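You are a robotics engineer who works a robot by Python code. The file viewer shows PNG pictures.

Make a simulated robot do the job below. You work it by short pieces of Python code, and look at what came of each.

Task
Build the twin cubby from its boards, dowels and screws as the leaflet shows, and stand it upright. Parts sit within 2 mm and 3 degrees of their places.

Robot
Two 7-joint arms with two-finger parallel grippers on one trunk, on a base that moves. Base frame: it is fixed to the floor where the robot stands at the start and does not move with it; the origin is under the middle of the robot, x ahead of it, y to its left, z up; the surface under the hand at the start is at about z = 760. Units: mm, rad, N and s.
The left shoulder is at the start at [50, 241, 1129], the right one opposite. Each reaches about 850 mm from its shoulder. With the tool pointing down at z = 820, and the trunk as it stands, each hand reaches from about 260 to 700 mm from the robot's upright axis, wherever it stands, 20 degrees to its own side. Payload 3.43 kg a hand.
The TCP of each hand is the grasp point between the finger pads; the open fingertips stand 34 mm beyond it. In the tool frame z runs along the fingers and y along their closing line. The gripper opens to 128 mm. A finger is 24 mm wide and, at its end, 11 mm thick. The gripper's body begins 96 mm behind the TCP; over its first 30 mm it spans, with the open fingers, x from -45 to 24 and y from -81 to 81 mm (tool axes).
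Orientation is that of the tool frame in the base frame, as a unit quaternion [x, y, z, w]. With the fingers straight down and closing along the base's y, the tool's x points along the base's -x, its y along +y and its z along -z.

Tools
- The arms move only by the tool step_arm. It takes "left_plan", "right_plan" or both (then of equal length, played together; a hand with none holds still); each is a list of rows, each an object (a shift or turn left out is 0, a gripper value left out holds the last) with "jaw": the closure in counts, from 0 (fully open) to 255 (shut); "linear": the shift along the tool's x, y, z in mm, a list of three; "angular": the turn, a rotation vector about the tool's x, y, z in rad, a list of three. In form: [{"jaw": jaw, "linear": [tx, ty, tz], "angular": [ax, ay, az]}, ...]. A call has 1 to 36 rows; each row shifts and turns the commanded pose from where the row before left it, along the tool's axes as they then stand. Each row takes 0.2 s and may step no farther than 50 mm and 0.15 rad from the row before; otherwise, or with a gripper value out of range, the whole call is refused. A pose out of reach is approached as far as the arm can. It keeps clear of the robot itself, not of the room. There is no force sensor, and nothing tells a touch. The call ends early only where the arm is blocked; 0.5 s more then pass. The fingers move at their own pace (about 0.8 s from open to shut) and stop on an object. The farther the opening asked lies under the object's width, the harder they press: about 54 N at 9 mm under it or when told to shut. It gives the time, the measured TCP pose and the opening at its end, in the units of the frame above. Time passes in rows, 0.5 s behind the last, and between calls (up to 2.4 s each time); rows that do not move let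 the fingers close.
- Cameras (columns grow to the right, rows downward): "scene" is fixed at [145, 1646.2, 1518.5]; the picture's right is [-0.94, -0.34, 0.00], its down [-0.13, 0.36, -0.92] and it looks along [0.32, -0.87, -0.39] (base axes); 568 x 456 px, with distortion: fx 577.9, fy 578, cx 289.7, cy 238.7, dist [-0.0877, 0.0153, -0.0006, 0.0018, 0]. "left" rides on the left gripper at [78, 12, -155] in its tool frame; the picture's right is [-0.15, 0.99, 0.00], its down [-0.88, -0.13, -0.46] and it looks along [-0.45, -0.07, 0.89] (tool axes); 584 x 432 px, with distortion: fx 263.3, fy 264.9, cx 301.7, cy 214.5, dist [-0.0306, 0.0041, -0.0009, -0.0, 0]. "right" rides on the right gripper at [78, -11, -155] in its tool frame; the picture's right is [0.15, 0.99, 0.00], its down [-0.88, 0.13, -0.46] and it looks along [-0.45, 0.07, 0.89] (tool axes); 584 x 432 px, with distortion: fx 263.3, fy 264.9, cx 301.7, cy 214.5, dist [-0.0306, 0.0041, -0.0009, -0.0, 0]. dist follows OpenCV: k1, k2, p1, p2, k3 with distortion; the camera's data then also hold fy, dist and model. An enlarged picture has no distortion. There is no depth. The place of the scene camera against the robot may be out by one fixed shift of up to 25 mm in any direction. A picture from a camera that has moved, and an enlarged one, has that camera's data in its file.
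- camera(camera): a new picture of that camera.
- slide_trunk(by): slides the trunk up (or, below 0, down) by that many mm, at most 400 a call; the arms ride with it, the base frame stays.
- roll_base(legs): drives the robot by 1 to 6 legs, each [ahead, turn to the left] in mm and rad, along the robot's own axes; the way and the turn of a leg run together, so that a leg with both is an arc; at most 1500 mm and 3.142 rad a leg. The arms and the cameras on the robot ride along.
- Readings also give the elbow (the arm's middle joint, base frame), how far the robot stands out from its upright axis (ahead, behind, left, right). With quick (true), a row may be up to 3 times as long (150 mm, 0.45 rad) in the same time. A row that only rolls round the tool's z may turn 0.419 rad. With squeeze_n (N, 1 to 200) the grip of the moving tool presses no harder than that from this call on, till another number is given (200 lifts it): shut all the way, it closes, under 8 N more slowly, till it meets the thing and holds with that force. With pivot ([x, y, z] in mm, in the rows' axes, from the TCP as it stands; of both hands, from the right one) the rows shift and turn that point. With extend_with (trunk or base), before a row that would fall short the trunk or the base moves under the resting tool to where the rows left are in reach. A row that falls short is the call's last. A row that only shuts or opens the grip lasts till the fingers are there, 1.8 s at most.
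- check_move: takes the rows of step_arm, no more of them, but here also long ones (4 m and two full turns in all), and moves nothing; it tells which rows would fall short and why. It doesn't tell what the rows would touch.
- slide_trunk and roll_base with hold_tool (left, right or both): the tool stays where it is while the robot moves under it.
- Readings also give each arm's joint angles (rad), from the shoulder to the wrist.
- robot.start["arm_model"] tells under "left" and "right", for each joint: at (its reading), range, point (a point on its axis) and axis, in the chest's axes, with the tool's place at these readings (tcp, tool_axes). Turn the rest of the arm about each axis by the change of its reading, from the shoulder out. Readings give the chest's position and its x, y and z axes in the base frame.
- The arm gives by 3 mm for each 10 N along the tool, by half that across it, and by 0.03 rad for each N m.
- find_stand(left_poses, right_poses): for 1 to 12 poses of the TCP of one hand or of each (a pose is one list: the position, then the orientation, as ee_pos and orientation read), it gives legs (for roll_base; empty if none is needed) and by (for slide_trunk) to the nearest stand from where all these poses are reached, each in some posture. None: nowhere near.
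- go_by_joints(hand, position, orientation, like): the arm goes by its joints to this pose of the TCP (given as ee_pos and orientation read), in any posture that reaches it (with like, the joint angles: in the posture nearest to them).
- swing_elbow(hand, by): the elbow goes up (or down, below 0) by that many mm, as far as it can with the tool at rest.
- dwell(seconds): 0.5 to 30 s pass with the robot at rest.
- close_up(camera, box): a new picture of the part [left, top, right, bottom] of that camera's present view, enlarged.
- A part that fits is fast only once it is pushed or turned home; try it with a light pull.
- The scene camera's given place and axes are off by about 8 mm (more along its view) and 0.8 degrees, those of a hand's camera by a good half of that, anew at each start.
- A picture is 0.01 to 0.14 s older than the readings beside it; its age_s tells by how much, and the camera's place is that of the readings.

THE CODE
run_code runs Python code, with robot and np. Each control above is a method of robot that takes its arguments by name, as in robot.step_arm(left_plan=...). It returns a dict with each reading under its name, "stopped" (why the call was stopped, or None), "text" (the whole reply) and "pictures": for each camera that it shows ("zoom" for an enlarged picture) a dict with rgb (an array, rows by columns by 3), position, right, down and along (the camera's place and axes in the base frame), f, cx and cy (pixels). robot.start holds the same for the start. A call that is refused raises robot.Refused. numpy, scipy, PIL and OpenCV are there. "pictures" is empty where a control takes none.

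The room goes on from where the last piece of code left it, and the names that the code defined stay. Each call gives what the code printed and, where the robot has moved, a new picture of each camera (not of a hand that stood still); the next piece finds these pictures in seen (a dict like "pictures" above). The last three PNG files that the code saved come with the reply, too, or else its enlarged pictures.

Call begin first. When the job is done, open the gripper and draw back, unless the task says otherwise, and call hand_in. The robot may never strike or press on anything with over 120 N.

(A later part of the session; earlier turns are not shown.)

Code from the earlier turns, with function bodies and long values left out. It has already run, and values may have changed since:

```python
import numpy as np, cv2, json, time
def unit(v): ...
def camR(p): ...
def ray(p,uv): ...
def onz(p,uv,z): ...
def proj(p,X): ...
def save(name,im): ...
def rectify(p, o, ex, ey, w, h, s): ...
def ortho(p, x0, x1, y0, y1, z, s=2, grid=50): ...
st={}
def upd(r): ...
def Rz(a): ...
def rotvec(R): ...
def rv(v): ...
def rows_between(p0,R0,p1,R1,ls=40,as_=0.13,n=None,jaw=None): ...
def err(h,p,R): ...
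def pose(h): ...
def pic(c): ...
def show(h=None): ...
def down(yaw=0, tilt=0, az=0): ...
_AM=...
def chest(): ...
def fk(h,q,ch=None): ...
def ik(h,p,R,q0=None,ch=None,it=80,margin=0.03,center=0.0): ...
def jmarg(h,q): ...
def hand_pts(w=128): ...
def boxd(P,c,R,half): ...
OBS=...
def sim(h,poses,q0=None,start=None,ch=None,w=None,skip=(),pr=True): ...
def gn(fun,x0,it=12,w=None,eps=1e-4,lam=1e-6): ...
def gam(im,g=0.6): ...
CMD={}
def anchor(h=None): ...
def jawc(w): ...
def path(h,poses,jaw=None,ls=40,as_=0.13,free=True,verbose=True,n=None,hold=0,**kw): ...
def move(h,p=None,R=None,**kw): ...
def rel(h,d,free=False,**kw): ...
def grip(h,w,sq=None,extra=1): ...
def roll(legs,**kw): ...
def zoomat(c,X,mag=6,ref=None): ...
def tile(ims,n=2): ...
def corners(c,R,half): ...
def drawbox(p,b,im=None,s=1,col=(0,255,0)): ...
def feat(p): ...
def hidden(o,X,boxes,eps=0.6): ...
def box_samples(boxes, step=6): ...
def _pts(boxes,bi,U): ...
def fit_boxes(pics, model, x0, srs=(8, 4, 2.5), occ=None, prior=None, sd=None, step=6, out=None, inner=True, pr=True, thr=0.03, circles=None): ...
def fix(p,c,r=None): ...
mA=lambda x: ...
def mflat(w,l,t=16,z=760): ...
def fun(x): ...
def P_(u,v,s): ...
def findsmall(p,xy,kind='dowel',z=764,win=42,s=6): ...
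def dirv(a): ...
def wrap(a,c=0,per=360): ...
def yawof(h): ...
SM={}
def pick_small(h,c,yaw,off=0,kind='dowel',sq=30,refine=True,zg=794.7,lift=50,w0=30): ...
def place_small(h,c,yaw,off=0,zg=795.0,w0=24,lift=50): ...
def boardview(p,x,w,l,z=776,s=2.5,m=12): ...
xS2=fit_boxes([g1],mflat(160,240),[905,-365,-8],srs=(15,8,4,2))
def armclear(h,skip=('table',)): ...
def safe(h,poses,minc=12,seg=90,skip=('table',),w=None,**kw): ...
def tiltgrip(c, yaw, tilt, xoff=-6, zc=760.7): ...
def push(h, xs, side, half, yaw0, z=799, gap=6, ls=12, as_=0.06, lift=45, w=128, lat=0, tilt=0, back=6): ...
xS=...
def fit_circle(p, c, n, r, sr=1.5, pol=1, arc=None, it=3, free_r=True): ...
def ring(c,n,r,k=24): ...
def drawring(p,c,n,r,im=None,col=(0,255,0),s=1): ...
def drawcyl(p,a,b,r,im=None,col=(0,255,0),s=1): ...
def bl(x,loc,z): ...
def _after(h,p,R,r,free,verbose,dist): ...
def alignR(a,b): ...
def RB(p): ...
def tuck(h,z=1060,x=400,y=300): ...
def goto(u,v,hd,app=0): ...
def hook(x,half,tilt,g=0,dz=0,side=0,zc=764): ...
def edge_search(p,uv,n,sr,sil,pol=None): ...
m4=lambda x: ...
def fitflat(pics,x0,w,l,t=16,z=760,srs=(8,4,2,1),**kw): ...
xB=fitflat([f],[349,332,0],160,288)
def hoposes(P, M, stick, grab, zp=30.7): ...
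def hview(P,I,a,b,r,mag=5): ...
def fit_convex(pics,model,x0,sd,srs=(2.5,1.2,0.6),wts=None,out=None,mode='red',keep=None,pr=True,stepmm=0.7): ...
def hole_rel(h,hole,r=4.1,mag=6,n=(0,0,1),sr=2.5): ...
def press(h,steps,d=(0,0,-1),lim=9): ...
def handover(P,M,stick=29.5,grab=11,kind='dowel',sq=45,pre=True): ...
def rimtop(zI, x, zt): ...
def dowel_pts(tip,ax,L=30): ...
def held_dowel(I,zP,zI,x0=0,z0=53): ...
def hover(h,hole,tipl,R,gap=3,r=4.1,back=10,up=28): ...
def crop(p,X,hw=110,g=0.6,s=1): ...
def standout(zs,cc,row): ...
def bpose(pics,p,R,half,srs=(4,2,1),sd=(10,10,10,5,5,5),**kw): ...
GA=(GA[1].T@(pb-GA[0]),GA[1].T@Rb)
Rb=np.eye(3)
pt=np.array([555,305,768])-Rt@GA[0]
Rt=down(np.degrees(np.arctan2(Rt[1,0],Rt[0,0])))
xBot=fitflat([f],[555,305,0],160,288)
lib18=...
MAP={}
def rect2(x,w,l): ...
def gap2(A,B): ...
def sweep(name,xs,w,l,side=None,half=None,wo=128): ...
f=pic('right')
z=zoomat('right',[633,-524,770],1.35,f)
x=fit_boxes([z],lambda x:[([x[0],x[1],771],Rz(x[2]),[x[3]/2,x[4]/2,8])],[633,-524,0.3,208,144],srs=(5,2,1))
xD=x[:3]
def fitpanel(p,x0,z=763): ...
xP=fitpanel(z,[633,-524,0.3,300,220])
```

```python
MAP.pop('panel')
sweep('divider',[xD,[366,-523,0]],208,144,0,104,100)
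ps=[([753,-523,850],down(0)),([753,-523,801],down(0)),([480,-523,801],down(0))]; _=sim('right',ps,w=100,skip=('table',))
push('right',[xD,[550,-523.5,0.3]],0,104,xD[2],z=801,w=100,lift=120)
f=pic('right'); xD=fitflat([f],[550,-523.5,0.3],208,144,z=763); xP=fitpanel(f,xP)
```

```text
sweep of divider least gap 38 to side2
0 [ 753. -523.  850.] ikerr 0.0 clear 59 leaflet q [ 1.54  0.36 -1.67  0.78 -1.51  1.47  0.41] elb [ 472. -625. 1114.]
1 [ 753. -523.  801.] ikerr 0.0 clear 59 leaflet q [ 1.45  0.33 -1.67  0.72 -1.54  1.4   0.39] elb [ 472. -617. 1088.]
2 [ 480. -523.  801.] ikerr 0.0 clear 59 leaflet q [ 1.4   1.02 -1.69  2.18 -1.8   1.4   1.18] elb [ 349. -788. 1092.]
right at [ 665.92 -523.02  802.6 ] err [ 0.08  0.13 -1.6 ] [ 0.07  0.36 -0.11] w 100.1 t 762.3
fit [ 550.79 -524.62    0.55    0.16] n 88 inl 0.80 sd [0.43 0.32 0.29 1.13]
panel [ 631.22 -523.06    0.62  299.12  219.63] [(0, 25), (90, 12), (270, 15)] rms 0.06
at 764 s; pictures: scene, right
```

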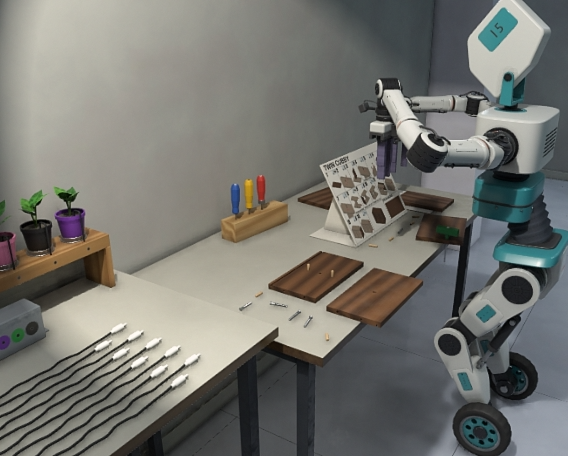

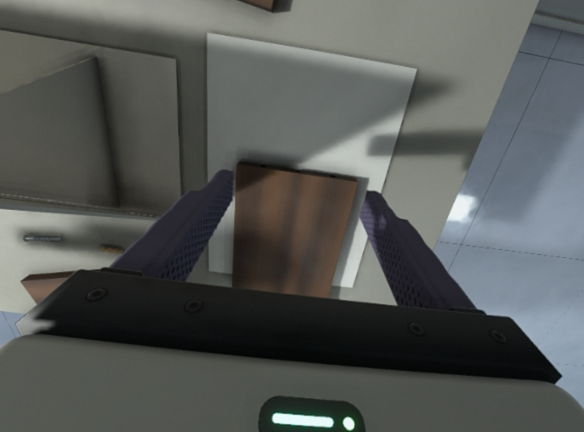

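```python
push('right',[xD,[368,-524,0]],0,104,xD[2],z=800.5,w=100,lift=160)
f=pic('right'); xD=fitflat([f],[368,-524,0],208,144)
print('edge',onz(f,[[420,215]],760))
tuck('right',1000); roll([[-290,0]])
def H(az,roll=0,pitch=0): return down(az,90-pitch,az)@Rz(roll)
for rl in (90,-90):
    print(rl); _=sim('right',[([240,-524,900],down(0,50,0)@Rz(rl/2)),([190,-524,800],H(0,rl)),([190,-524,768],H(0,rl)),([290,-524,768],H(0,rl))],skip=('table',))
```

```text
right at [ 484.07 -524.59  800.1 ] err [-0.07  0.59  0.4 ] [ 0.23  0.03 -0.41] w 100.1 t 771.6
fit [ 368.43 -526.39    0.41   -1.18] n 106 inl 0.89 sd [0.4  0.27 0.25 1.04]
edge [[ 415.81 -723.04  760.  ]]
base [-166.19 -288.9    -0.65] None
90
0 [ 240. -524.  900.] ikerr 50.6 clear 154 side1 q [ 1.38  1.14 -1.79  2.48 -2.79  1.31  2.35] elb [  25. -806. 1101.]
1 [ 190. -524.  800.] ikerr 78.2 clear 152 side1 q [-0.71  0.49 -0.37  2.09 -1.93 -0.63  0.55] elb [-284. -670.  912.]
2 [ 190. -524.  768.] ikerr 0.0 clear 159 side1 q [-0.63  0.55 -0.48  1.97 -1.93 -0.75  0.62] elb [-260. -684.  905.]
3 [ 290. -524.  768.] ikerr 0.0 clear 122 side1 q [-0.29  0.55 -0.55  1.84 -1.65 -0.67  0.46] elb [-179. -684.  870.]
-90
0 [ 240. -524.  900.] ikerr 50.6 clear 134 side1 q [ 1.59  1.11 -2.01  2.48 -2.78  1.28  0.88] elb [  35. -802. 1127.]
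1 [ 190. -524.  800.] ikerr 231.5 clear 130 side1 q [ 1.61  0.15 -2.54  2.3  -2.83  1.98  1.1 ] elb [ 193. -568. 1127.]
2 [ 190. -524.  768.] ikerr 240.9 clear 159 side1 q [ 1.49  0.11 -2.54  2.17 -2.83  1.98  1.11] elb [ 191. -558. 1093.]
3 [ 290. -524.  768.] ikerr 224.5 clear 122 side1 q [ 1.48  0.08 -2.54  1.97 -2.83  1.98  1.1 ] elb [ 191. -547. 1087.]
at 778 s; pictures: scene, right, left
```

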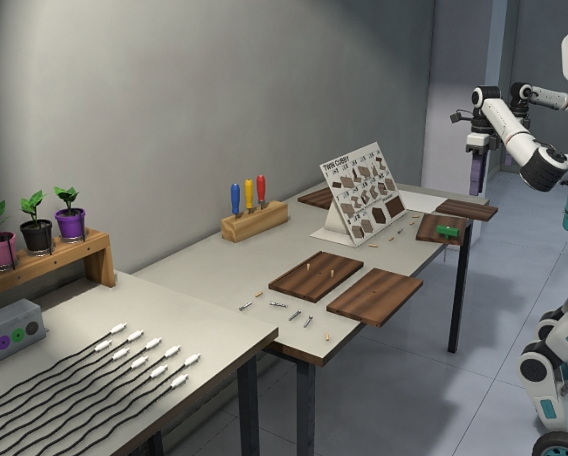

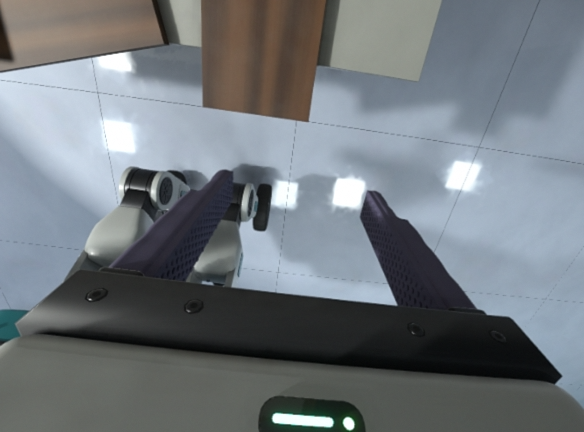

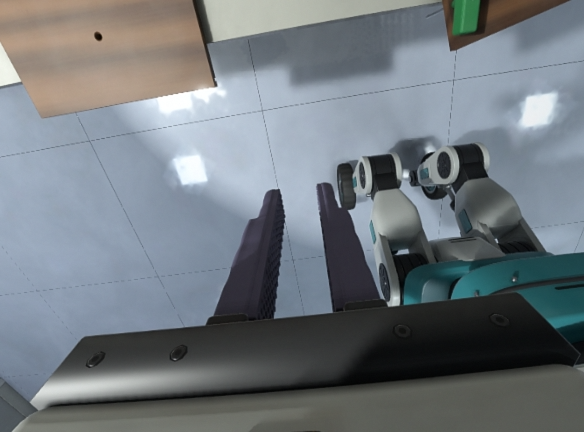

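```python
lib19 = r'''
def H(az,roll=0,pitch=0): return down(az,90-pitch,az)@Rz(roll)
def bodyclear(h,q,ch=None):
    pc,Rc=chest() if ch is None else ch; p,R,J,A=fk(h,q,ch)
    Pn=np.r_[np.linspace(J[3],J[5],6),np.linspace(J[5],p,5)]; L=(Pn-pc)@Rc
    d=[boxd(L,[0,0,-60],np.eye(3),[135,160,190]).min(),boxd(L,[-60,0,-400],np.eye(3),[115,195,110]).min(),boxd(L,[60,0,-640],np.eye(3),[135,195,170]).min()]
    return min(d)-55
def iks(h,p,R,ch=None,j6pos=True,n=40,seed=0):
    rg=_AM[h]['rg']; rs=np.random.RandomState(seed); out=[]
    for k in range(n):
        q0=np.array([rs.uniform(-0.5,2),rs.uniform(0.2,1.4),rs.uniform(-2,0.3),rs.uniform(0.8,2),rs.uniform(-2,2),rs.uniform(0.4,1.5),rs.uniform(-2,2)])
        q,e,Pj=ik(h,p,R,q0,ch,it=60,center=0.03)
        if e>0.5 or (j6pos and q[5]<0): continue
        m=jmarg(h,q); sc=min(m.min(),0.6)+0.5*min(abs(q[5]),0.8)+0.3*min(abs(q[1]-1.57),0.5)+min(bodyclear(h,q,ch),60)/100
        if not any(np.abs(q-o[1]).max()<0.35 for o in out): out.append((sc,q))
    return sorted(out,key=lambda o:-o[0])
def jpath(h,q1,p1=None,R1=None,q0=None,ch=None,n=None):
    q0=np.array(st[h+'_joint angles'] if q0 is None else q0,float); n=n or max(3,int(np.abs(q1-q0).max()/0.3))
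    ps=[fk(h,q0+(q1-q0)*k/n,ch)[:2] for k in range(1,n+1)]
    if p1 is not None: ps[-1]=(np.array(p1,float),R1)
    return ps
def via(h,q1,p1,R1,q0=None,p0=None,ch=None,lift=0):
    # orientations from the joint-space line, positions on the straight line
    ps=jpath(h,q1,p1,R1,q0,ch); p0=CMD[h][0] if p0 is None else p0; n=len(ps)
    return [(p0+(np.array(p1,float)-p0)*(k+1)/n+np.array([0,0,lift*np.sin(np.pi*(k+1)/n)]),R) for k,(p,R) in enumerate(ps)]
def chk(h,*poses):
    p0,R0=CMD[h]; rows=[]
    for p,R in poses:
        rows+=rows_between(p0,R0,np.array(p,float),R,400,1.0); p0,R0=np.array(p,float),R
    return robot.check_move(**{h+'_plan':rows[:36]})['text']
'''
open('/workdir/lib19.py','w').write(lib19)
exec(lib19)
OBS['div']=([368,-526,768],np.eye(3),[104,72,8])
for rl in (90,-90):
    for sc,q in iks('right',[190,-526,768],H(0,rl))[:4]: print(rl,round(sc,2),q,fk('right',q)[2][3].round(0),round(bodyclear('right',q)))
q1=iks('right',[190,-526,768],H(0,-90))[0][1]
ps=jpath('right',q1,[190,-526,768],H(0,-90)); res=sim('right',ps); print(chk('right',*ps))
```

```text
90 1.17 [ 0.25  0.95 -1.64  1.97  1.75  1.5  -2.59] [ -72. -771.  941.] 21
90 1.16 [-0.42  0.78 -0.81  1.97  1.45  1.03 -2.61] [-198. -738.  917.] 21
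90 0.85 [-0.74  0.28 -0.22  1.97  0.77  0.49 -2.23] [-304. -609.  898.] 4
90 0.61 [-0.77  0.02 -0.04  1.97  0.09  0.38 -1.66] [-318. -535.  897.] -11
-90 1.31 [-0.48  0.74 -0.72  1.97  1.4   0.97  0.54] [-214. -729.  914.] 21
-90 1.31 [-0.12  0.91 -1.2   1.97  1.61  1.27  0.52] [-135. -764.  928.] 21
-90 1.14 [ 0.46  0.92 -1.91  1.97  1.83  1.63  0.58] [ -33. -767.  948.] 21
-90 0.71 [-0.76  0.15 -0.12  1.97  0.46  0.41  1.16] [-314. -572.  897.] -3
0 [ 167. -512.  961.] ikerr 0.0 clear 162 div q [ 1.61  1.07 -1.49  1.97 -1.04  1.67  0.82] elb [  46. -796. 1141.]
1 [ 102. -447.  967.] ikerr 0.0 clear 173 div q [ 1.41  1.04 -1.46  1.97 -0.71  1.57  0.75] elb [  53. -790. 1106.]
2 [  64. -403. 1006.] ikerr 0.0 clear 159 div q [ 1.16  1.01 -1.39  1.97 -0.39  1.49  0.69] elb [  50. -784. 1064.]
3 [  67. -383. 1053.] ikerr 0.0 clear 137 div q [ 0.9   0.97 -1.29  1.97 -0.08  1.42  0.65] elb [  34. -778. 1018.]
4 [ 108. -388. 1080.] ikerr 0.0 clear 98 div q [ 0.61  0.93 -1.16  1.97  0.22  1.35  0.63] elb [   3. -770.  973.]
5 [ 167. -412. 1065.] ikerr 0.0 clear 82 div q [ 0.33  0.88 -1.04  1.97  0.51  1.26  0.62] elb [ -41. -760.  937.]
6 [ 218. -449.  998.] ikerr 0.0 clear 87 div q [ 0.05  0.83 -0.92  1.97  0.81  1.17  0.6 ] elb [ -95. -750.  913.]
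7 [ 231. -490.  892.] ikerr 0.0 clear 53 div q [-0.2   0.8  -0.84  1.97  1.12  1.08  0.57] elb [-150. -741.  907.]
8 [ 190. -526.  768.] ikerr 0.0 clear 6 div q [-0.42  0.78 -0.8   1.97  1.45  1.03  0.53] elb [-199. -738.  917.]
every row is in reach
at 778 s; pictures: scene
```

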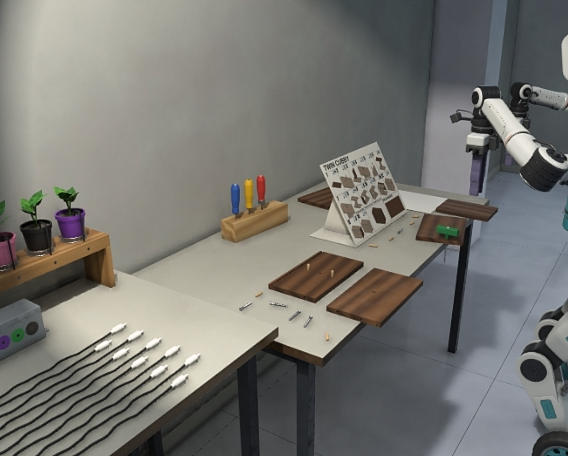

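```python
roll([[-140,0]])
tp=RB([356,-237,768]); RH=H(0,-90)
q1=iks('right',tp,RH)[0][1]; ps=jpath('right',q1,tp,RH); res=sim('right',ps,pr=False); print(max(r[0] for r in res),min(r[1] for r in res))
path('right',ps,jaw=jawc(50)); show('right')
move('right',[190,xD[1],768],RH); show('right')
f=pic('right'); z=zoomat('right',[264,xD[1],768],1.7,f); save('a.png',gam(z['rgb'],0.6))
```

```text
base [-304.12 -284.64   -0.54] None
4.7391709441596406e-05 (np.float64(135.7355244703822), 'div')
right at [  47.58 -526.36  768.7 ] err [ 2.05  1.38 -0.7 ] [0.16 0.08 0.11] w 50.5 t 788.4
right p [  47.58 -526.36  768.7 ] z [1.0, -0.002, 0.001] y [-0.001, 0.003, 1.0] w 50.5 q [0.154, 0.949, -1.534, 1.97, 1.71, 1.452, 0.538] elb [-226. -768.  939.]
right at [ 192.35 -525.47  767.2 ] err [-2.35 -0.92  0.8 ] [-0.39 -0.11 -0.11] w 50.5 t 790.4
right p [ 192.35 -525.47  767.2 ] z [1.0, 0.002, -0.002] y [0.002, -0.007, 1.0] w 50.5 q [0.389, 0.838, -1.391, 1.752, 1.932, 1.161, 0.564] elb [-171. -750.  927.]
at 790 s; pictures: scene, right, left, a.png
```

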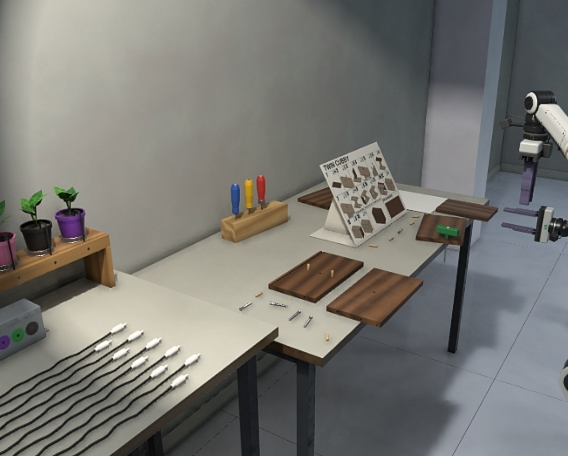

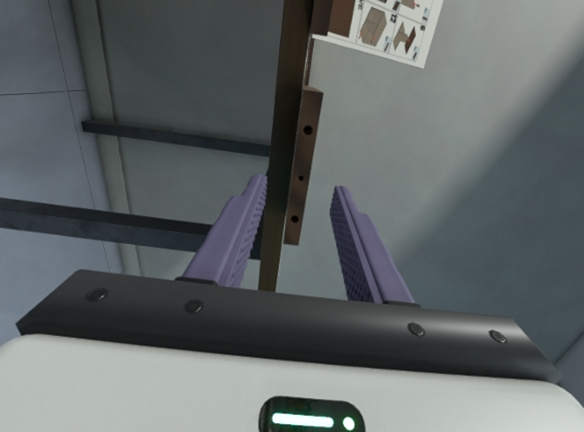

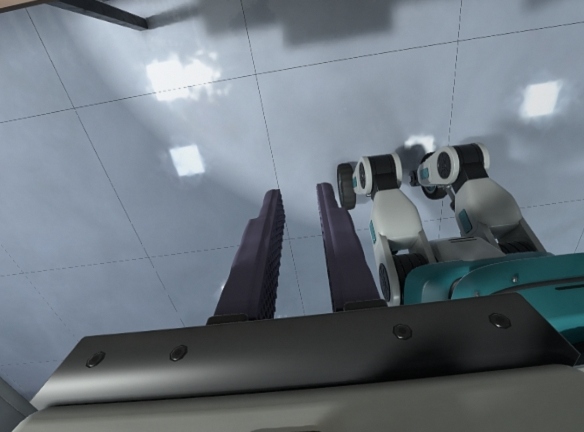

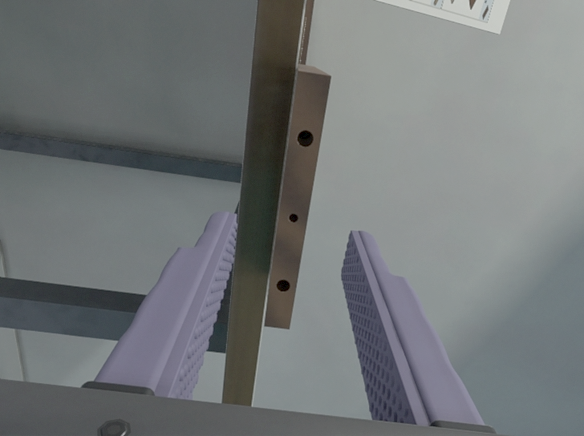

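```python
n=dirv(xD[2]); e0=bl(xD,(-104,0),768)
for lat in (42,0,-42):
    X=bl(xD,(-104,lat),768); zz=zoomat('right',X,6); c,r,q=fit_circle(zz,X,-n,4.1 if lat else 2.5,3); print(Rz(-xD[2])@(c-[xD[0],xD[1],768]),round(r,2),q)
im=gam(rectify(z,bl(xD,(-104,82),783),dirv(xD[2]-90),[0,0,-1],164,30,5),0.6)
RH=H(xD[2],-90); pg=bl(xD,(-104+58-34,0),768)
move('right',pg-n*50,RH,verbose=False); move('right',pg,RH,ls=15)
grip('right',0,200,3)
rel('right',[0,0,20],ls=8); rel('right',[-20,0,80],ls=20,free=True)
save('a.png',im)
```

```text
[-104.     43.73    0.13] 4.07 0.9791666666666666
[-104.      1.67   -0.02] 2.53 1.0
[-104.    -40.45   -0.05] 4.07 1.0
right at [ 288.96 -526.34  768.6 ] err [-0.53 -0.62 -0.6 ] [ 0.03 -0.23  0.  ] w 50.5 t 792.5
right grip 15.8
right at [ 289.18 -528.03  786.9 ] err [-0.6   1.26  1.28] [ 0.15 -0.26 -0.23] w 15.8 t 795.3
right at [ 269.07 -527.28  867.1 ] err [-0.49  0.5   1.08] [ 0.41 -0.05 -0.06] w 15.8 t 796.8
at 797 s; pictures: scene, right, a.png
```

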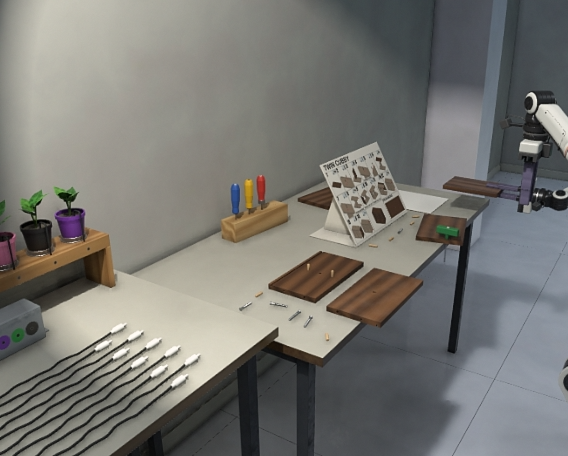

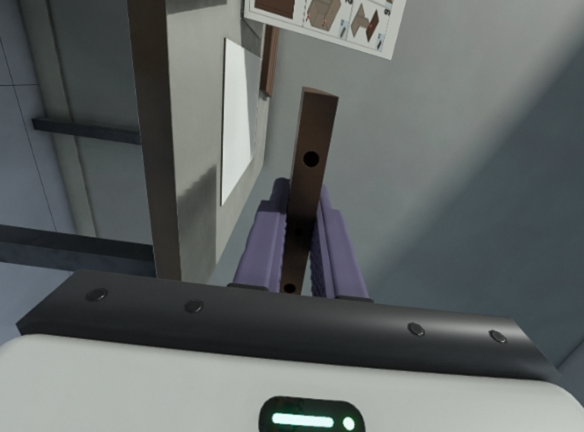

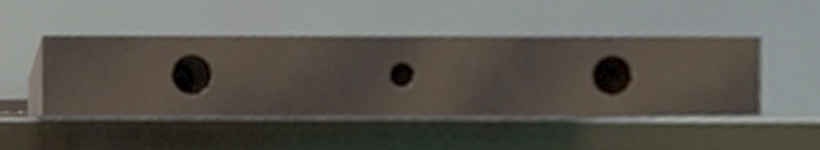

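```python
lib20 = r'''
HELDBOX={}
def boxpts(c,R,half,n=5):
    g=np.linspace(-1,1,n); U=np.array([[a,b,c_] for a in g for b in g for c_ in g]); U=U[(abs(U)==1).any(1)]
    return np.unique(np.round(np.array(c,float)+(U*np.array(half,float))@R.T,1),axis=0)
def bodyboxes(ch=None):
    pc,Rc=chest() if ch is None else ch
    return [(pc+Rc@np.array(c,float),Rc,hh) for c,hh in (([0,0,-60],[135,160,190]),([0,0,250],[130,130,200]),([-60,0,-400],[115,195,110]),([60,0,-640],[135,195,170]))]
def armpts(h,q=None,ch=None):
    p,R,J,A=fk(h,st[h+'_joint angles'] if q is None else q,ch); return np.r_[np.linspace(J[1],J[3],7),np.linspace(J[3],J[5],7)]
def clear(h,p,R,q=None,w=None,ch=None,skip=()):
    P=hand_pts(st[h+'_gripper_width'] if w is None else w)@R.T+np.array(p,float)
    O={k:o for k,o in OBS.items() if k not in skip}
    out={k:boxd(P,*o).min() for k,o in O.items()}
    oh='left' if h=='right' else 'right'
    if ch is None and 'other' not in skip:
        po,Ro=pose(oh); Po=hand_pts(st[oh+'_gripper_width'])@Ro.T+po; Ao=armpts(oh)
        out['other hand']=np.linalg.norm(P[:,None]-Po[None],axis=2).min()-12
        out['other arm']=np.linalg.norm(P[:,None]-Ao[None],axis=2).min()-50
    else: Po=None
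    if q is not None:
        A=armpts(h,q,ch)
        for k,o in O.items(): out['arm-'+k]=boxd(A,*o).min()-55
    for b in HELDBOX.get(h,[]):
        bb=(np.array(p,float)+R@b[0],R@b[1],b[2]); Q=boxpts(*bb)
        for k,o in O.items():
            if 'held-'+k not in skip: out['held-'+k]=min(out.get('held-'+k,1e9),boxd(Q,*o).min())
        out['held-body']=min([out.get('held-body',1e9)]+[boxd(Q,*o).min() for o in bodyboxes(ch)])
        if q is not None: out['held-arm']=min(out.get('held-arm',1e9),boxd(A,*bb).min()-50)
        if Po is not None: out['held-other']=min(out.get('held-other',1e9),boxd(Po,*bb).min(),boxd(Ao,*bb).min()-50)
    k=min(out,key=out.get); return float(out[k]),k
def simq(h,ps,**kw):
    res=sim(h,ps,pr=False,**kw); e=max(r[0] for r in res); c=min(r[1] for r in res); m=min(jmarg(h,r[2]).min() for r in res)
    print('sim ikerr %.1f clear %.0f %s margin %.2f min|j6| %.2f'%(e,c[0],c[1],m,min(abs(r[2][5]) for r in res)),'end q',res[-1][2].round(2)); return e,c[0],res[-1][2]
def go(h,ps,minc=15,skip=(),w=None,**kw):
    e,c,q=simq(h,ps,skip=skip,w=w)
    if e>3 or c<minc: sim(h,ps,skip=skip,w=w); raise RuntimeError('unsafe path')
    t=chk(h,*ps)
    if 'every row is in reach' not in t: print(t); raise RuntimeError('out of reach')
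    return path(h,ps,**kw)
'''
open('/workdir/lib20.py','w').write(lib20)
exec(lib20)
OBS.pop('div'); OBS['bottom']=([555.5,302.8,777],np.eye(3),[80,144,17])
HELDBOX['right']=[(np.array([0,0,80.]),np.eye(3),[72,8,104])]
roll([[-100,0]])
move('left',RB([330,380,1060]),down(0),verbose=False)
tp=RB([470,-220,1080]); Rt=down(0)
q1=[q for s,q in iks('right',tp,Rt) if q[4]<0][0]; print(q1)
ps=jpath('right',q1,tp,Rt); _=sim('right',ps)
```

```text
base [-402.79 -288.63   -0.48] None
[ 2.25  0.69 -1.96  1.58 -1.06  1.65  0.8 ]
0 [ 185. -504.  976.] ikerr 0.0 clear 140 held-side1 q [ 0.58  0.84 -1.12  1.86  1.89  0.95  0.32] elb [-227. -749.  951.]
1 [ 167. -471. 1076.] ikerr 0.0 clear 162 held-arm q [ 0.6   0.78 -1.01  1.83  1.48  0.9   0.42] elb [-215. -737.  946.]
2 [ 121. -431. 1152.] ikerr 0.0 clear 162 held-arm q [ 0.69  0.75 -0.98  1.8   1.07  0.93  0.57] elb [-194. -730.  954.]
3 [  60. -392. 1196.] ikerr 0.0 clear 162 held-arm q [ 0.82  0.73 -1.01  1.77  0.72  1.01  0.71] elb [-172. -727.  973.]
4 [  -3. -360. 1204.] ikerr 0.0 clear 162 held-arm q [ 0.95  0.73 -1.04  1.75  0.39  1.14  0.83] elb [-151. -724.  998.]
5 [ -54. -339. 1182.] ikerr 0.0 clear 89 held-body q [ 1.09  0.72 -1.08  1.72  0.09  1.28  0.91] elb [-134. -723. 1025.]
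6 [ -80. -337. 1140.] ikerr 0.0 clear 20 held-body q [ 1.23  0.72 -1.13  1.69 -0.19  1.43  0.96] elb [-121. -722. 1058.]
7 [ -76. -354. 1092.] ikerr 0.0 clear 13 held-body q [ 1.4   0.72 -1.21  1.66 -0.45  1.57  0.97] elb [-113. -723. 1096.]
8 [ -44. -391. 1058.] ikerr 0.0 clear 27 held-body q [ 1.59  0.73 -1.32  1.63 -0.71  1.69  0.95] elb [-111. -724. 1140.]
9 [   8. -446. 1050.] ikerr 0.0 clear 91 held-body q [ 1.8   0.73 -1.46  1.61 -0.97  1.77  0.91] elb [-118. -724. 1187.]
10 [  65. -513. 1080.] ikerr 0.0 clear 145 held-arm q [ 2.    0.73 -1.6   1.58 -1.24  1.83  0.88] elb [-133. -723. 1233.]
at 800 s; pictures: scene, right, left
```

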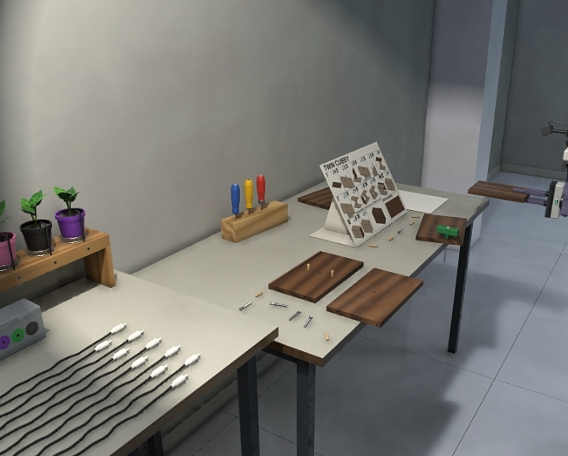

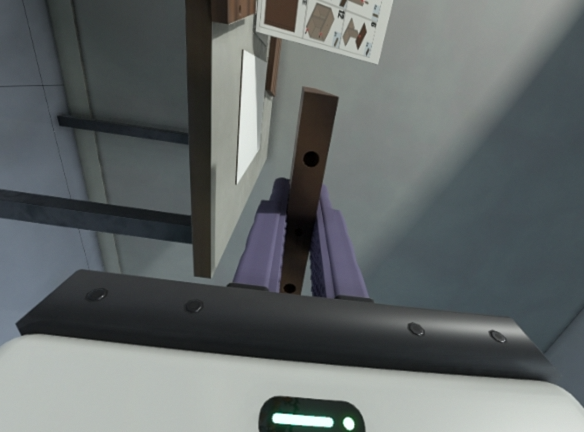

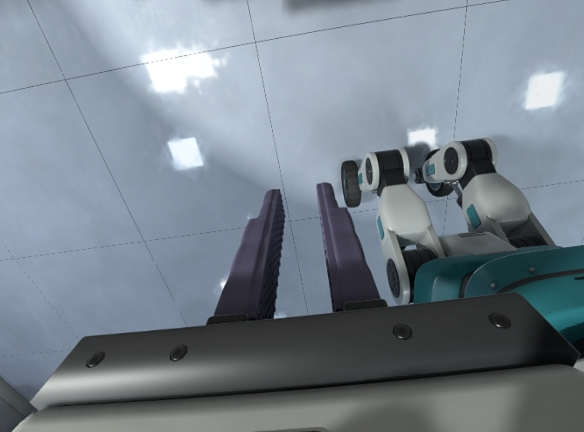

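```python
def jvia(h,qs,p1,R1):
    q0=np.array(st[h+'_joint angles']); ps=[]
    for q in qs: ps+=jpath(h,np.array(q,float),q0=q0); q0=np.array(q,float)
    ps[-1]=(np.array(p1,float),R1); return ps
ps=jvia('right',[[1.2,0.72,-1.3,1.6,0.2,0.7,0.6],[1.7,0.72,-1.55,1.55,-0.9,0.95,0.8],q1],tp,Rt)
go('right',ps,minc=50,ls=35,as_=0.11); show('right')
```

```text
sim ikerr 0.0 clear 123 held-other margin 0.19 min|j6| 0.70 end q [ 2.03  0.73 -1.63  1.58 -1.22  1.81  0.87]
right at [  64.35 -511.97 1079.1 ] err [ 0.99 -0.61  0.9 ] [-0.24  0.09  0.06] w 15.8 t 811.2
right p [  64.35 -511.97 1079.1 ] z [0.001, 0.004, -1.0] y [-0.001, -1.0, -0.004] w 15.8 q [2.398, 0.63, -2.178, 1.58, -0.93, 1.531, 0.724] elb [-174. -699. 1315.]
at 811 s; pictures: scene, right
```

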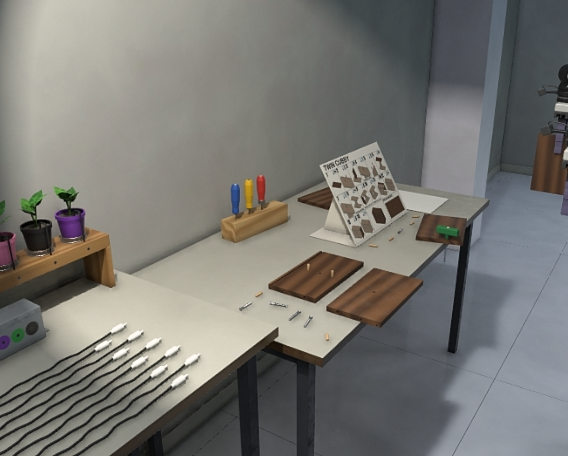

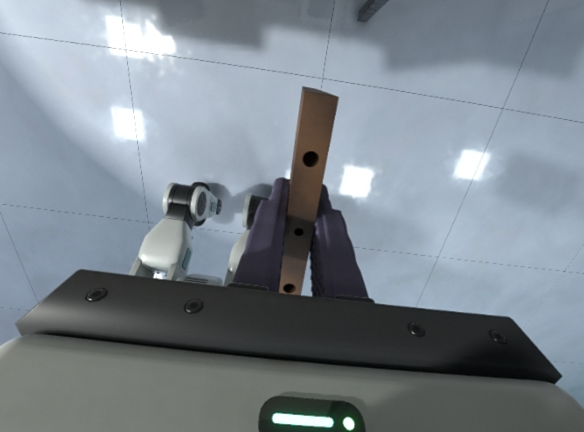

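```python
move('right',RB([420,-150,1080]),Rt,verbose=False); tuck('left',1060,400,330)
goto(50,290,0,250); show()
hb=bl(xBot,(-8,0),776)
go('right',[(hb+[0,0,184+50],down(xBot[2]))],skip=('held-bottom','bottom'))
ps=[([470,560,950],down(-60,30,-60)),([440,500,850],down(-55,62,-55))]
go('left',ps,jaw=0)
```

```text
base [-402.29 -286.13   70.45] None
base [-199.48  288.67   70.51] None
base [-195.25  291.09   -0.08] None
base [ 52.66 288.96  -0.31] None
left p [ 450.97  617.42 1059.9 ] z [-0.002, -0.0, -1.0] y [-0.003, -1.0, 0.0] w 26.4 q [1.937, 1.133, -1.48, 1.862, -1.285, 1.927, 0.791] elb [ 241.  804. 1189.]
right p [ 469.19  136.21 1082.  ] z [-0.001, -0.006, -1.0] y [0.005, -1.0, 0.006] w 15.8 q [2.436, 0.541, -2.103, 1.738, -0.867, 1.477, 0.949] elb [ 284.  -96. 1336.]
base [ 52.66 288.96  -0.31] chest z 1130.2 out [521.0, 280.0, 577.0, 457.0]
sim ikerr 0.0 clear 66 held-table margin 0.45 min|j6| 1.53 end q [ 1.98  0.05 -1.82  1.18 -1.11  1.53  1.07]
right at [ 546.47  303.07 1010.6 ] err [ 1.05 -0.28 -0.6 ] [ 0.34  0.04 -0.06] w 15.8 t 832.5
sim ikerr 0.0 clear 48 B margin 0.31 min|j6| 0.15 end q [ 0.81  1.54 -1.47  2.2  -0.38  0.15 -1.72]
left at [439.8 499.3 848.5] err [0.2 0.7 1.5] [-0.14  0.26 -0.02] w 128.4 t 836.4
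at 836 s; pictures: scene, right, left
```

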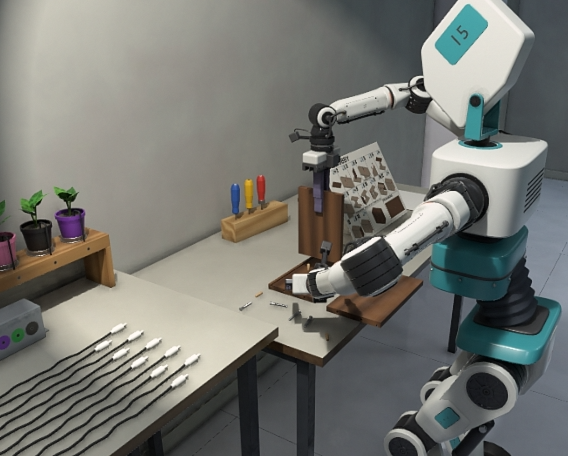

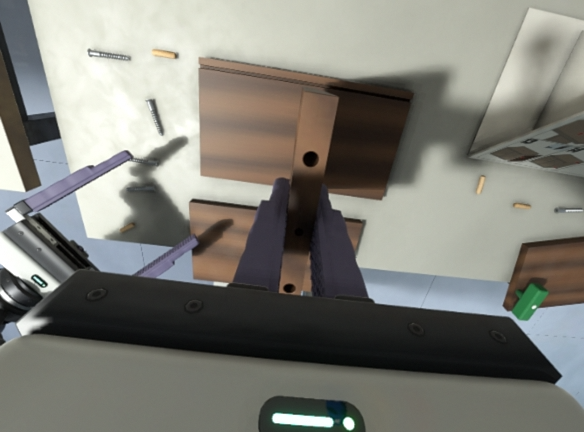

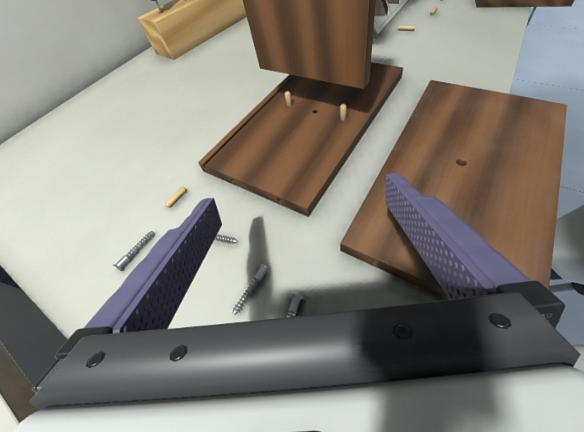

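```python
lib21 = r'''
def shiftcam(p,d,about):
    q=dict(p); R=rv(np.radians(d[3:])); q['position']=p['position']+d[:3]; RR=R@camR(p); q['right'],q['down'],q['along']=RR.T; return q
def fitrel(pics,bodies,sds,srs=(4,2,1,0.7),step=5,out='fit.png',thr=0.03,occ=None,drop=None,pr=True):
    # bodies: list of (p,R,[(c,R,half) in body axes]); sds: 6 prior sd (mm, deg) for each
    nb=len(bodies); csd=[[8,8,8,.3,.3,.3] if p['cam']=='scene' else [.8,.8,.8,.1,.1,.1] for p in pics]
    sd=np.r_[np.ravel(sds),np.ravel(csd)].astype(float); x=np.zeros(len(sd))
    def poses(x): return [(np.array(b[0],float)+x[6*i:6*i+3],rv(np.radians(x[6*i+3:6*i+6]))@b[1]) for i,b in enumerate(bodies)]
    def model(x): return [(p+R@np.array(c,float),R@Rl,hf) for (p,R),b in zip(poses(x),bodies) for c,Rl,hf in b[2]]
    def cam(x,k): return shiftcam(pics[k],x[6*(nb+k):6*(nb+k)+6],None)
    for p in pics: feat(p)
    bi,U,ax=box_samples(model(x),step)
    for sr in srs:
        B=model(x); X=_pts(B,bi,U); Rb=np.array([b[1] for b in B])[bi]; M=[]; Dv=Rb[np.arange(len(bi)),:,ax]
        for k in range(len(pics)):
            p=cam(x,k); o=p['position']; Hh,W=p['rgb'].shape[:2]; uv=proj(p,X)
            ok=(uv[:,0]>8)&(uv[:,0]<W-8)&(uv[:,1]>8)&(uv[:,1]<Hh-8)&~hidden(o,X,B)&~hidden(o,X,list(occ or [])+list(p.get('occ',[])))
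            loc=np.einsum('nji,nj->ni',Rb,o-X); loc/=np.linalg.norm(loc,axis=1,keepdims=True); sgn=loc*np.sign(U); sgn[np.arange(len(bi)),ax]=-1
            nf=(sgn>0).sum(1); ok&=nf>0
            for j,b in enumerate(B): ok&=~((bi!=j)&(boxd(X,*b)<0.8))
            if drop is not None: ok&=~drop(k,bi,U,ax,X)
            if ok.sum()==0: continue
            Un=U.copy(); Un[np.arange(len(bi)),ax]=0
            t=proj(p,X[ok]+Dv[ok])-uv[ok]; tl=np.linalg.norm(t,axis=1,keepdims=True); t/=tl; n=np.c_[t[:,1],-t[:,0]]
            outw=proj(p,X[ok]+np.einsum('nij,nj->ni',Rb[ok],Un[ok]))-uv[ok]; n*=np.sign((n*outw).sum(1)+1e-9)[:,None]
            sc=p['f']/np.median(np.linalg.norm(X[ok]-o,axis=1))
            s2=(nf==1)[ok]; dd=ray(p,uv[ok]+n*2*sc); s2&=~hidden(o,o+dd*3000,B+[v for kk,v in OBS.items() if kk in BROWN],0)
            d,q=edge_search(p,uv[ok],n,max(1.5,(sr*(2 if p['cam']=='scene' and sr==srs[0] else 1))*sc),s2)
            g=(q>thr)&(tl[:,0]>0.25*sc); M.append((k,np.where(ok)[0][g],uv[ok][g]+n[g]*d[g,None],n[g],sc))
        def fun(x):
            X=_pts(model(x),bi,U)
            return np.r_[np.concatenate([((proj(cam(x,k),X[idx])-m)*n).sum(1)/np.hypot(0.35,0.08*sc) for k,idx,m,n,sc in M]),x/sd*3]
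        def w(r):
            k=len(r)-len(x); s=max(1.0,2.0*np.median(abs(r[:k]))); return np.r_[1/(1+(r[:k]/s)**2)**2,np.ones(len(x))]
        x,r,C=gn(fun,x,it=10,w=w,eps=1e-3)
    r=r[:-len(x)]; ims=[]; j=0
    for k,idx,m,n,sc in M:
        im=gam(pics[k]['rgb'],0.7)[:436].copy(); rr=r[j:j+len(idx)]; j+=len(idx)
        for u,e in zip(m,rr): cv2.circle(im,tuple(np.round(u).astype(int).tolist()),1,(0,255,0) if abs(e)<2 else (255,0,0),-1)
        ims.append(im)
    if out: save(out,tile(ims,2 if len(ims)>1 else 1))
    if pr: print('fitrel n',[len(m[1]) for m in M],'inl %.2f'%(abs(r)<2).mean(),'cams',[x[6*(nb+k):6*(nb+k)+3].round(1).tolist() for k in range(len(pics))])
    FIT['cams']=[cam(x,k) for k in range(len(pics))]; FIT['C']=9*C
    return poses(x)
FIT={}; BROWN={'B','side1'}
I3=np.eye(3)
def relpose(A,B): return A[1].T@(B[0]-A[0]), np.degrees(rotvec(A[1].T@B[1]))
def heldpose(h,G,cmd=False):
    p,R=CMD[h] if cmd else pose(h); return p+R@G[0],R@G[1]
LONG=[([0,0,0],I3,[80,144,8])]; DIV=[([0,0,0],I3,[72,8,104])]; SIDE=[([0,0,0],I3,[80,120,8])]
FLAT=[5,5,0.3,0.03,0.03,3]
'''
open('/workdir/lib21.py','w').write(lib21)
exec(lib21)
GD=(np.array([0,0,80.]),np.diag([1.,-1,-1]))
def views3(X,ml=1.9,mr=1.3,ms=6):
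    return [zoomat('left',X,ml),zoomat('right',X,mr),zoomat('scene',X+[0,0,60],ms)]
V=views3(hb+[0,20,20])
Pb,Pd=fitrel(V,[([xBot[0],xBot[1],768],Rz(xBot[2]),LONG),(*heldpose('right',GD),DIV)],[FLAT,[3,1,3,.5,1.5,.5]])
print(relpose(Pb,Pd),Pb[0])
```

```text
fitrel n [314, 213, 169] inl 0.85 cams [[0.1, -0.2, 0.4], [-0.3, 0.2, -0.3], [2.1, 1.1, -1.2]]
(array([ -6.63,   0.52, 162.75]), array([-0.33, -0.03,  0.07])) [555.42 301.95 767.99]
at 836 s; pictures: fit.png
```

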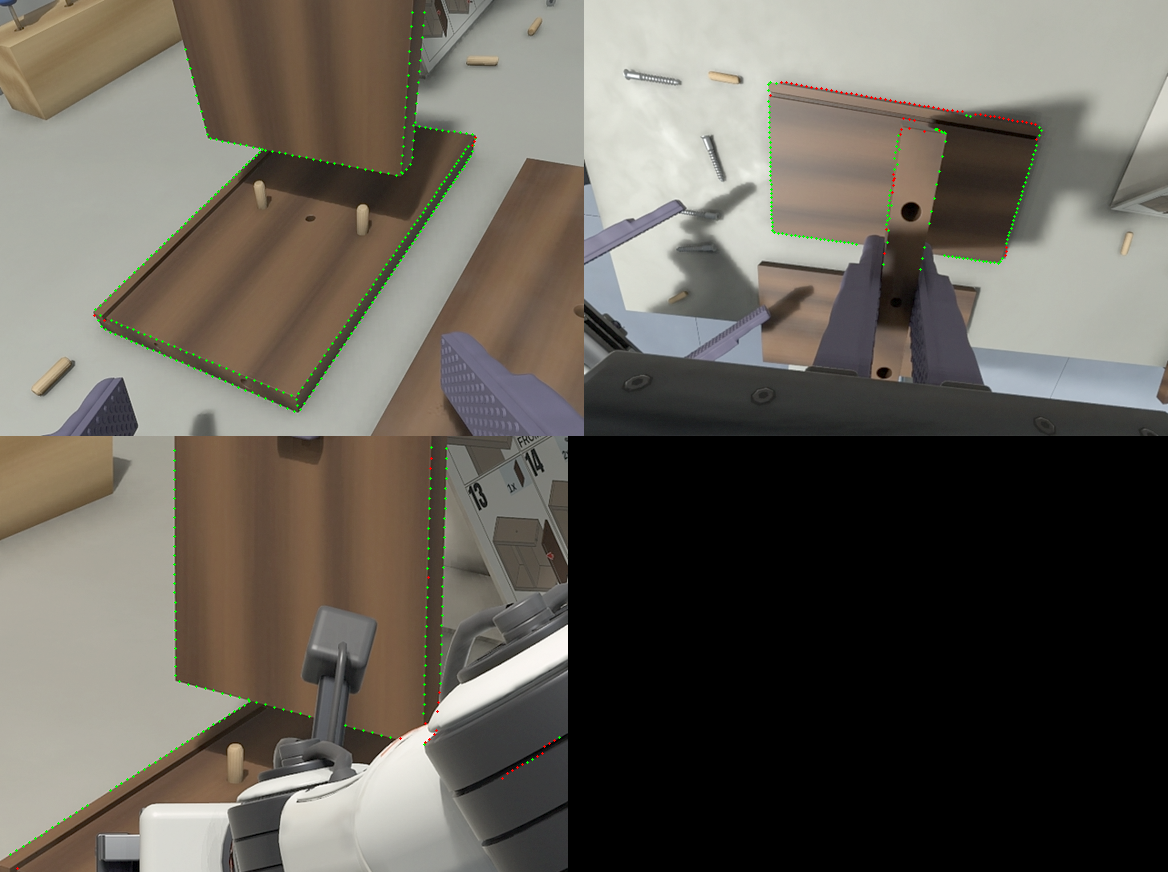

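```python
def correct(h,Pnow,Pwant,**kw):
    dR=Pwant[1]@Pnow[1].T; p,R=CMD[h]; return move(h,Pwant[0]+dR@(p-Pnow[0]),dR@R,free=False,verbose=False,**kw)
def onto(P,loc,R=I3): return P[0]+P[1]@np.array(loc,float),P[1]@R
W=onto(Pb,[-8,0,134]); correct('right',Pd,W,ls=8); upd(robot.dwell(seconds=1))
V=views3(hb+[0,20,20],2.1)
Pb,Pd=fitrel(V,[(*Pb,LONG),(*W,DIV)],[FLAT,[3,2,3,.5,1,.5]],srs=(2,1,0.7),out=None)
r_,a_=relpose(Pb,Pd); print(r_,a_,'foot',Pb[1].T@(onto(Pd,[0,0,-104])[0]-Pb[0]))
z=zoomat('left',hb+[0,0,20],4); save('a.png',gam(z['rgb'],0.7))
```

```text
fitrel n [305, 212, 166] inl 0.82 cams [[-0.0, 0.2, 0.4], [-0.0, -0.4, 0.0], [1.7, 1.7, -0.6]]
[ -7.48   0.64 133.06] [-0.07  0.13  0.17] foot [-7.72  0.52 29.06]
at 839 s; pictures: scene, right, a.png
```

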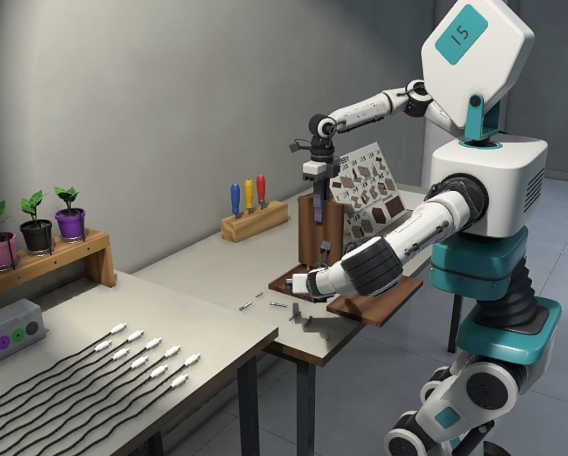

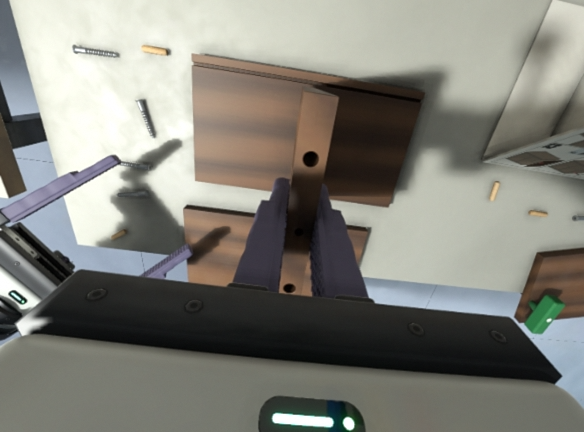

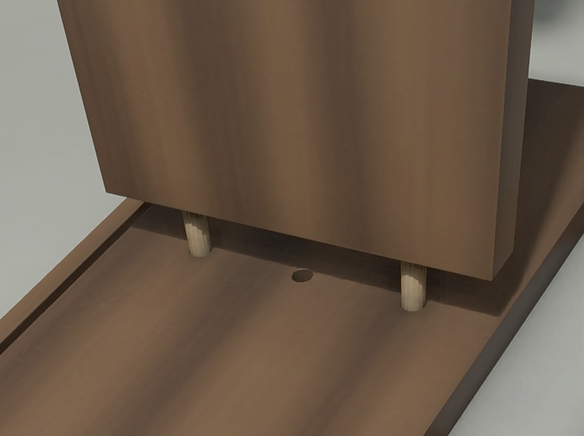

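```python
rel('right',[-0.3,-0.5,-4],ls=2.5)
res=press('right',[4,4,4,3,3,2,2,2,2],lim=9.5)
z=zoomat('left',hb+[0,0,10],4); save('a.png',gam(z['rgb'],0.7))
```

```text
right at [545.18 304.08 977.  ] err [ 0.17 -2.63  0.56] [ 0.07 -0.23 -0.1 ] w 15.8 t 839.2
cmd 4.0 got 3.5 lag 0.5 side [-1.   -1.69  0.  ] ang [ 0.07 -0.23 -0.1 ] w 15.8
cmd 8.0 got 3.5 lag 4.5 side [-1.   -1.28  0.  ] ang [0.16 0.01 0.01] w 15.8
cmd 12.0 got 4.2 lag 7.8 side [-0.76 -1.83  0.  ] ang [0.16 0.01 0.01] w 15.8
cmd 15.0 got 5.5 lag 9.5 side [-1.05 -1.5   0.  ] ang [0.16 0.01 0.01] w 15.8
at 842 s; pictures: scene, right, a.png
```

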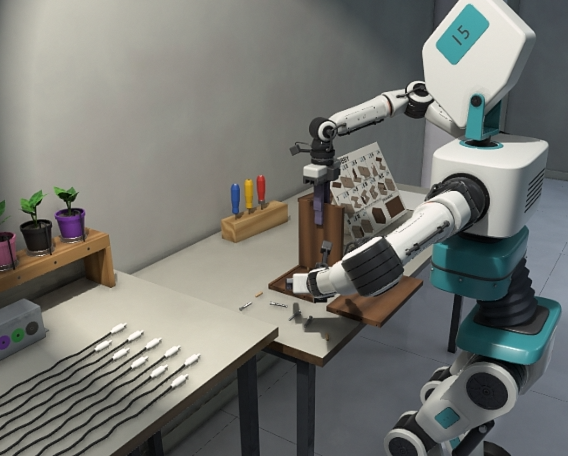

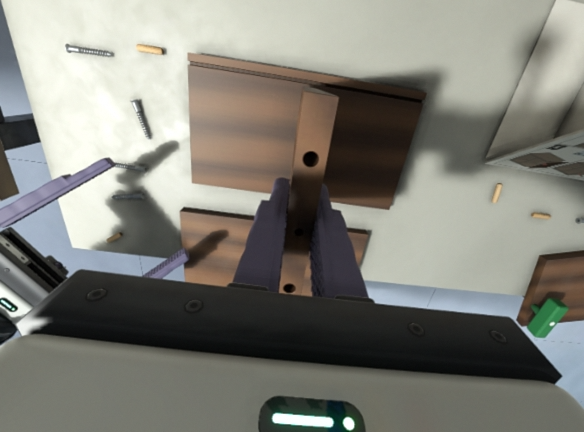

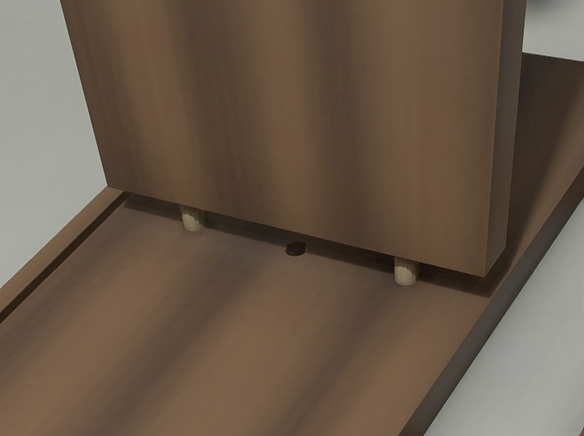

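```python
def press(h,steps,d=(0,0,-1),lim=9,ls=2.5):
    d=unit(d); out=[]
    for s in steps:
        p1=CMD[h][0]+d*s; r=upd(robot.step_arm(**{h+'_plan':rows_between(*CMD[h],p1,CMD[h][1],ls)})); CMD[h]=(p1,CMD[h][1])
        e,a=err(h,*CMD[h]); lag=e@d; pos=-pose(h)[0]@d; print('at %.1f lag %.1f'%(pos,lag),'side',e-lag*d,'ang',a,'w',st[h+'_gripper_width']); out.append((pos,lag))
        if r.get('stopped'): anchor(h); break
        if lag>lim: break
    return out
res=press('right',[2]*9,lim=12.5)
z=zoomat('left',hb+[0,0,10],4); save('a.png',gam(z['rgb'],0.7))
```

```text
at 970.8 lag 10.2 side [-1.99 -1.84  0.  ] ang [0.27 0.02 0.01] w 15.8
at 970.8 lag 12.2 side [-0.64 -1.49  0.  ] ang [0.27 0.02 0.01] w 15.8
at 970.4 lag 13.8 side [-0.47 -1.35  0.  ] ang [0.27 0.02 0.01] w 15.8
at 843 s; pictures: scene, a.png
```

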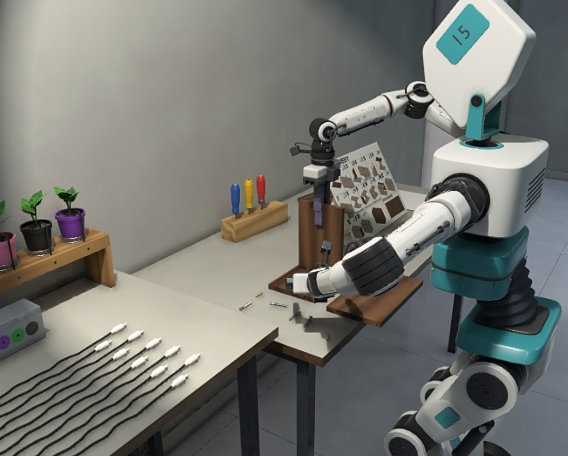

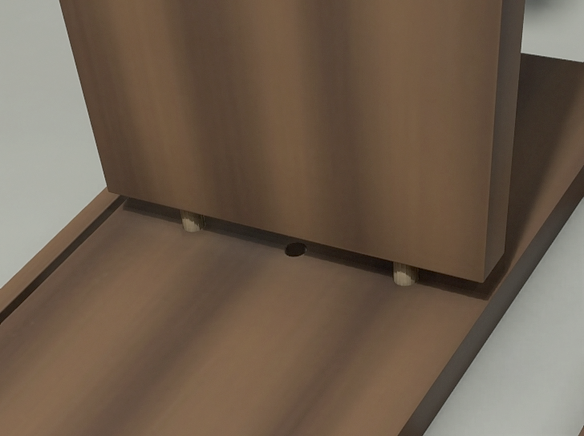

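```python
rel('right',[0,1,13],ls=4); grip('right',40,extra=2); anchor('right')
V=views3(hb+[0,20,20],2.1)
Pb,Pd=fitrel(V,[(*Pb,LONG),(*onto(Pb,[-8,0,122.5]),DIV)],[FLAT,[3,2,3,1,1,.5]],srs=(3,2,1,0.7),out=None)
r_,a_=relpose(Pb,Pd); print(r_,a_,'foot',Pb[1].T@(onto(Pd,[0,0,-104])[0]-Pb[0]),Pb[0])
```

```text
right at [545.92 303.24 970.4 ] err [-0.56 -0.79 -0.84] [ 0.29 -0.09 -0.1 ] w 15.8 t 844.5
right grip 40.7
fitrel n [310, 250, 157] inl 0.83 cams [[0.2, -0.0, 0.2], [-0.3, -0.0, -0.4], [2.6, 1.1, -1.5]]
[ -7.91  -0.18 123.31] [-0.    0.08  0.09] foot [-8.05 -0.19 19.31] [555.56 302.8  767.97]
at 846 s; pictures: scene, right, 1030_zoom.png, 1032_zoom.png, 1034_zoom.png
```

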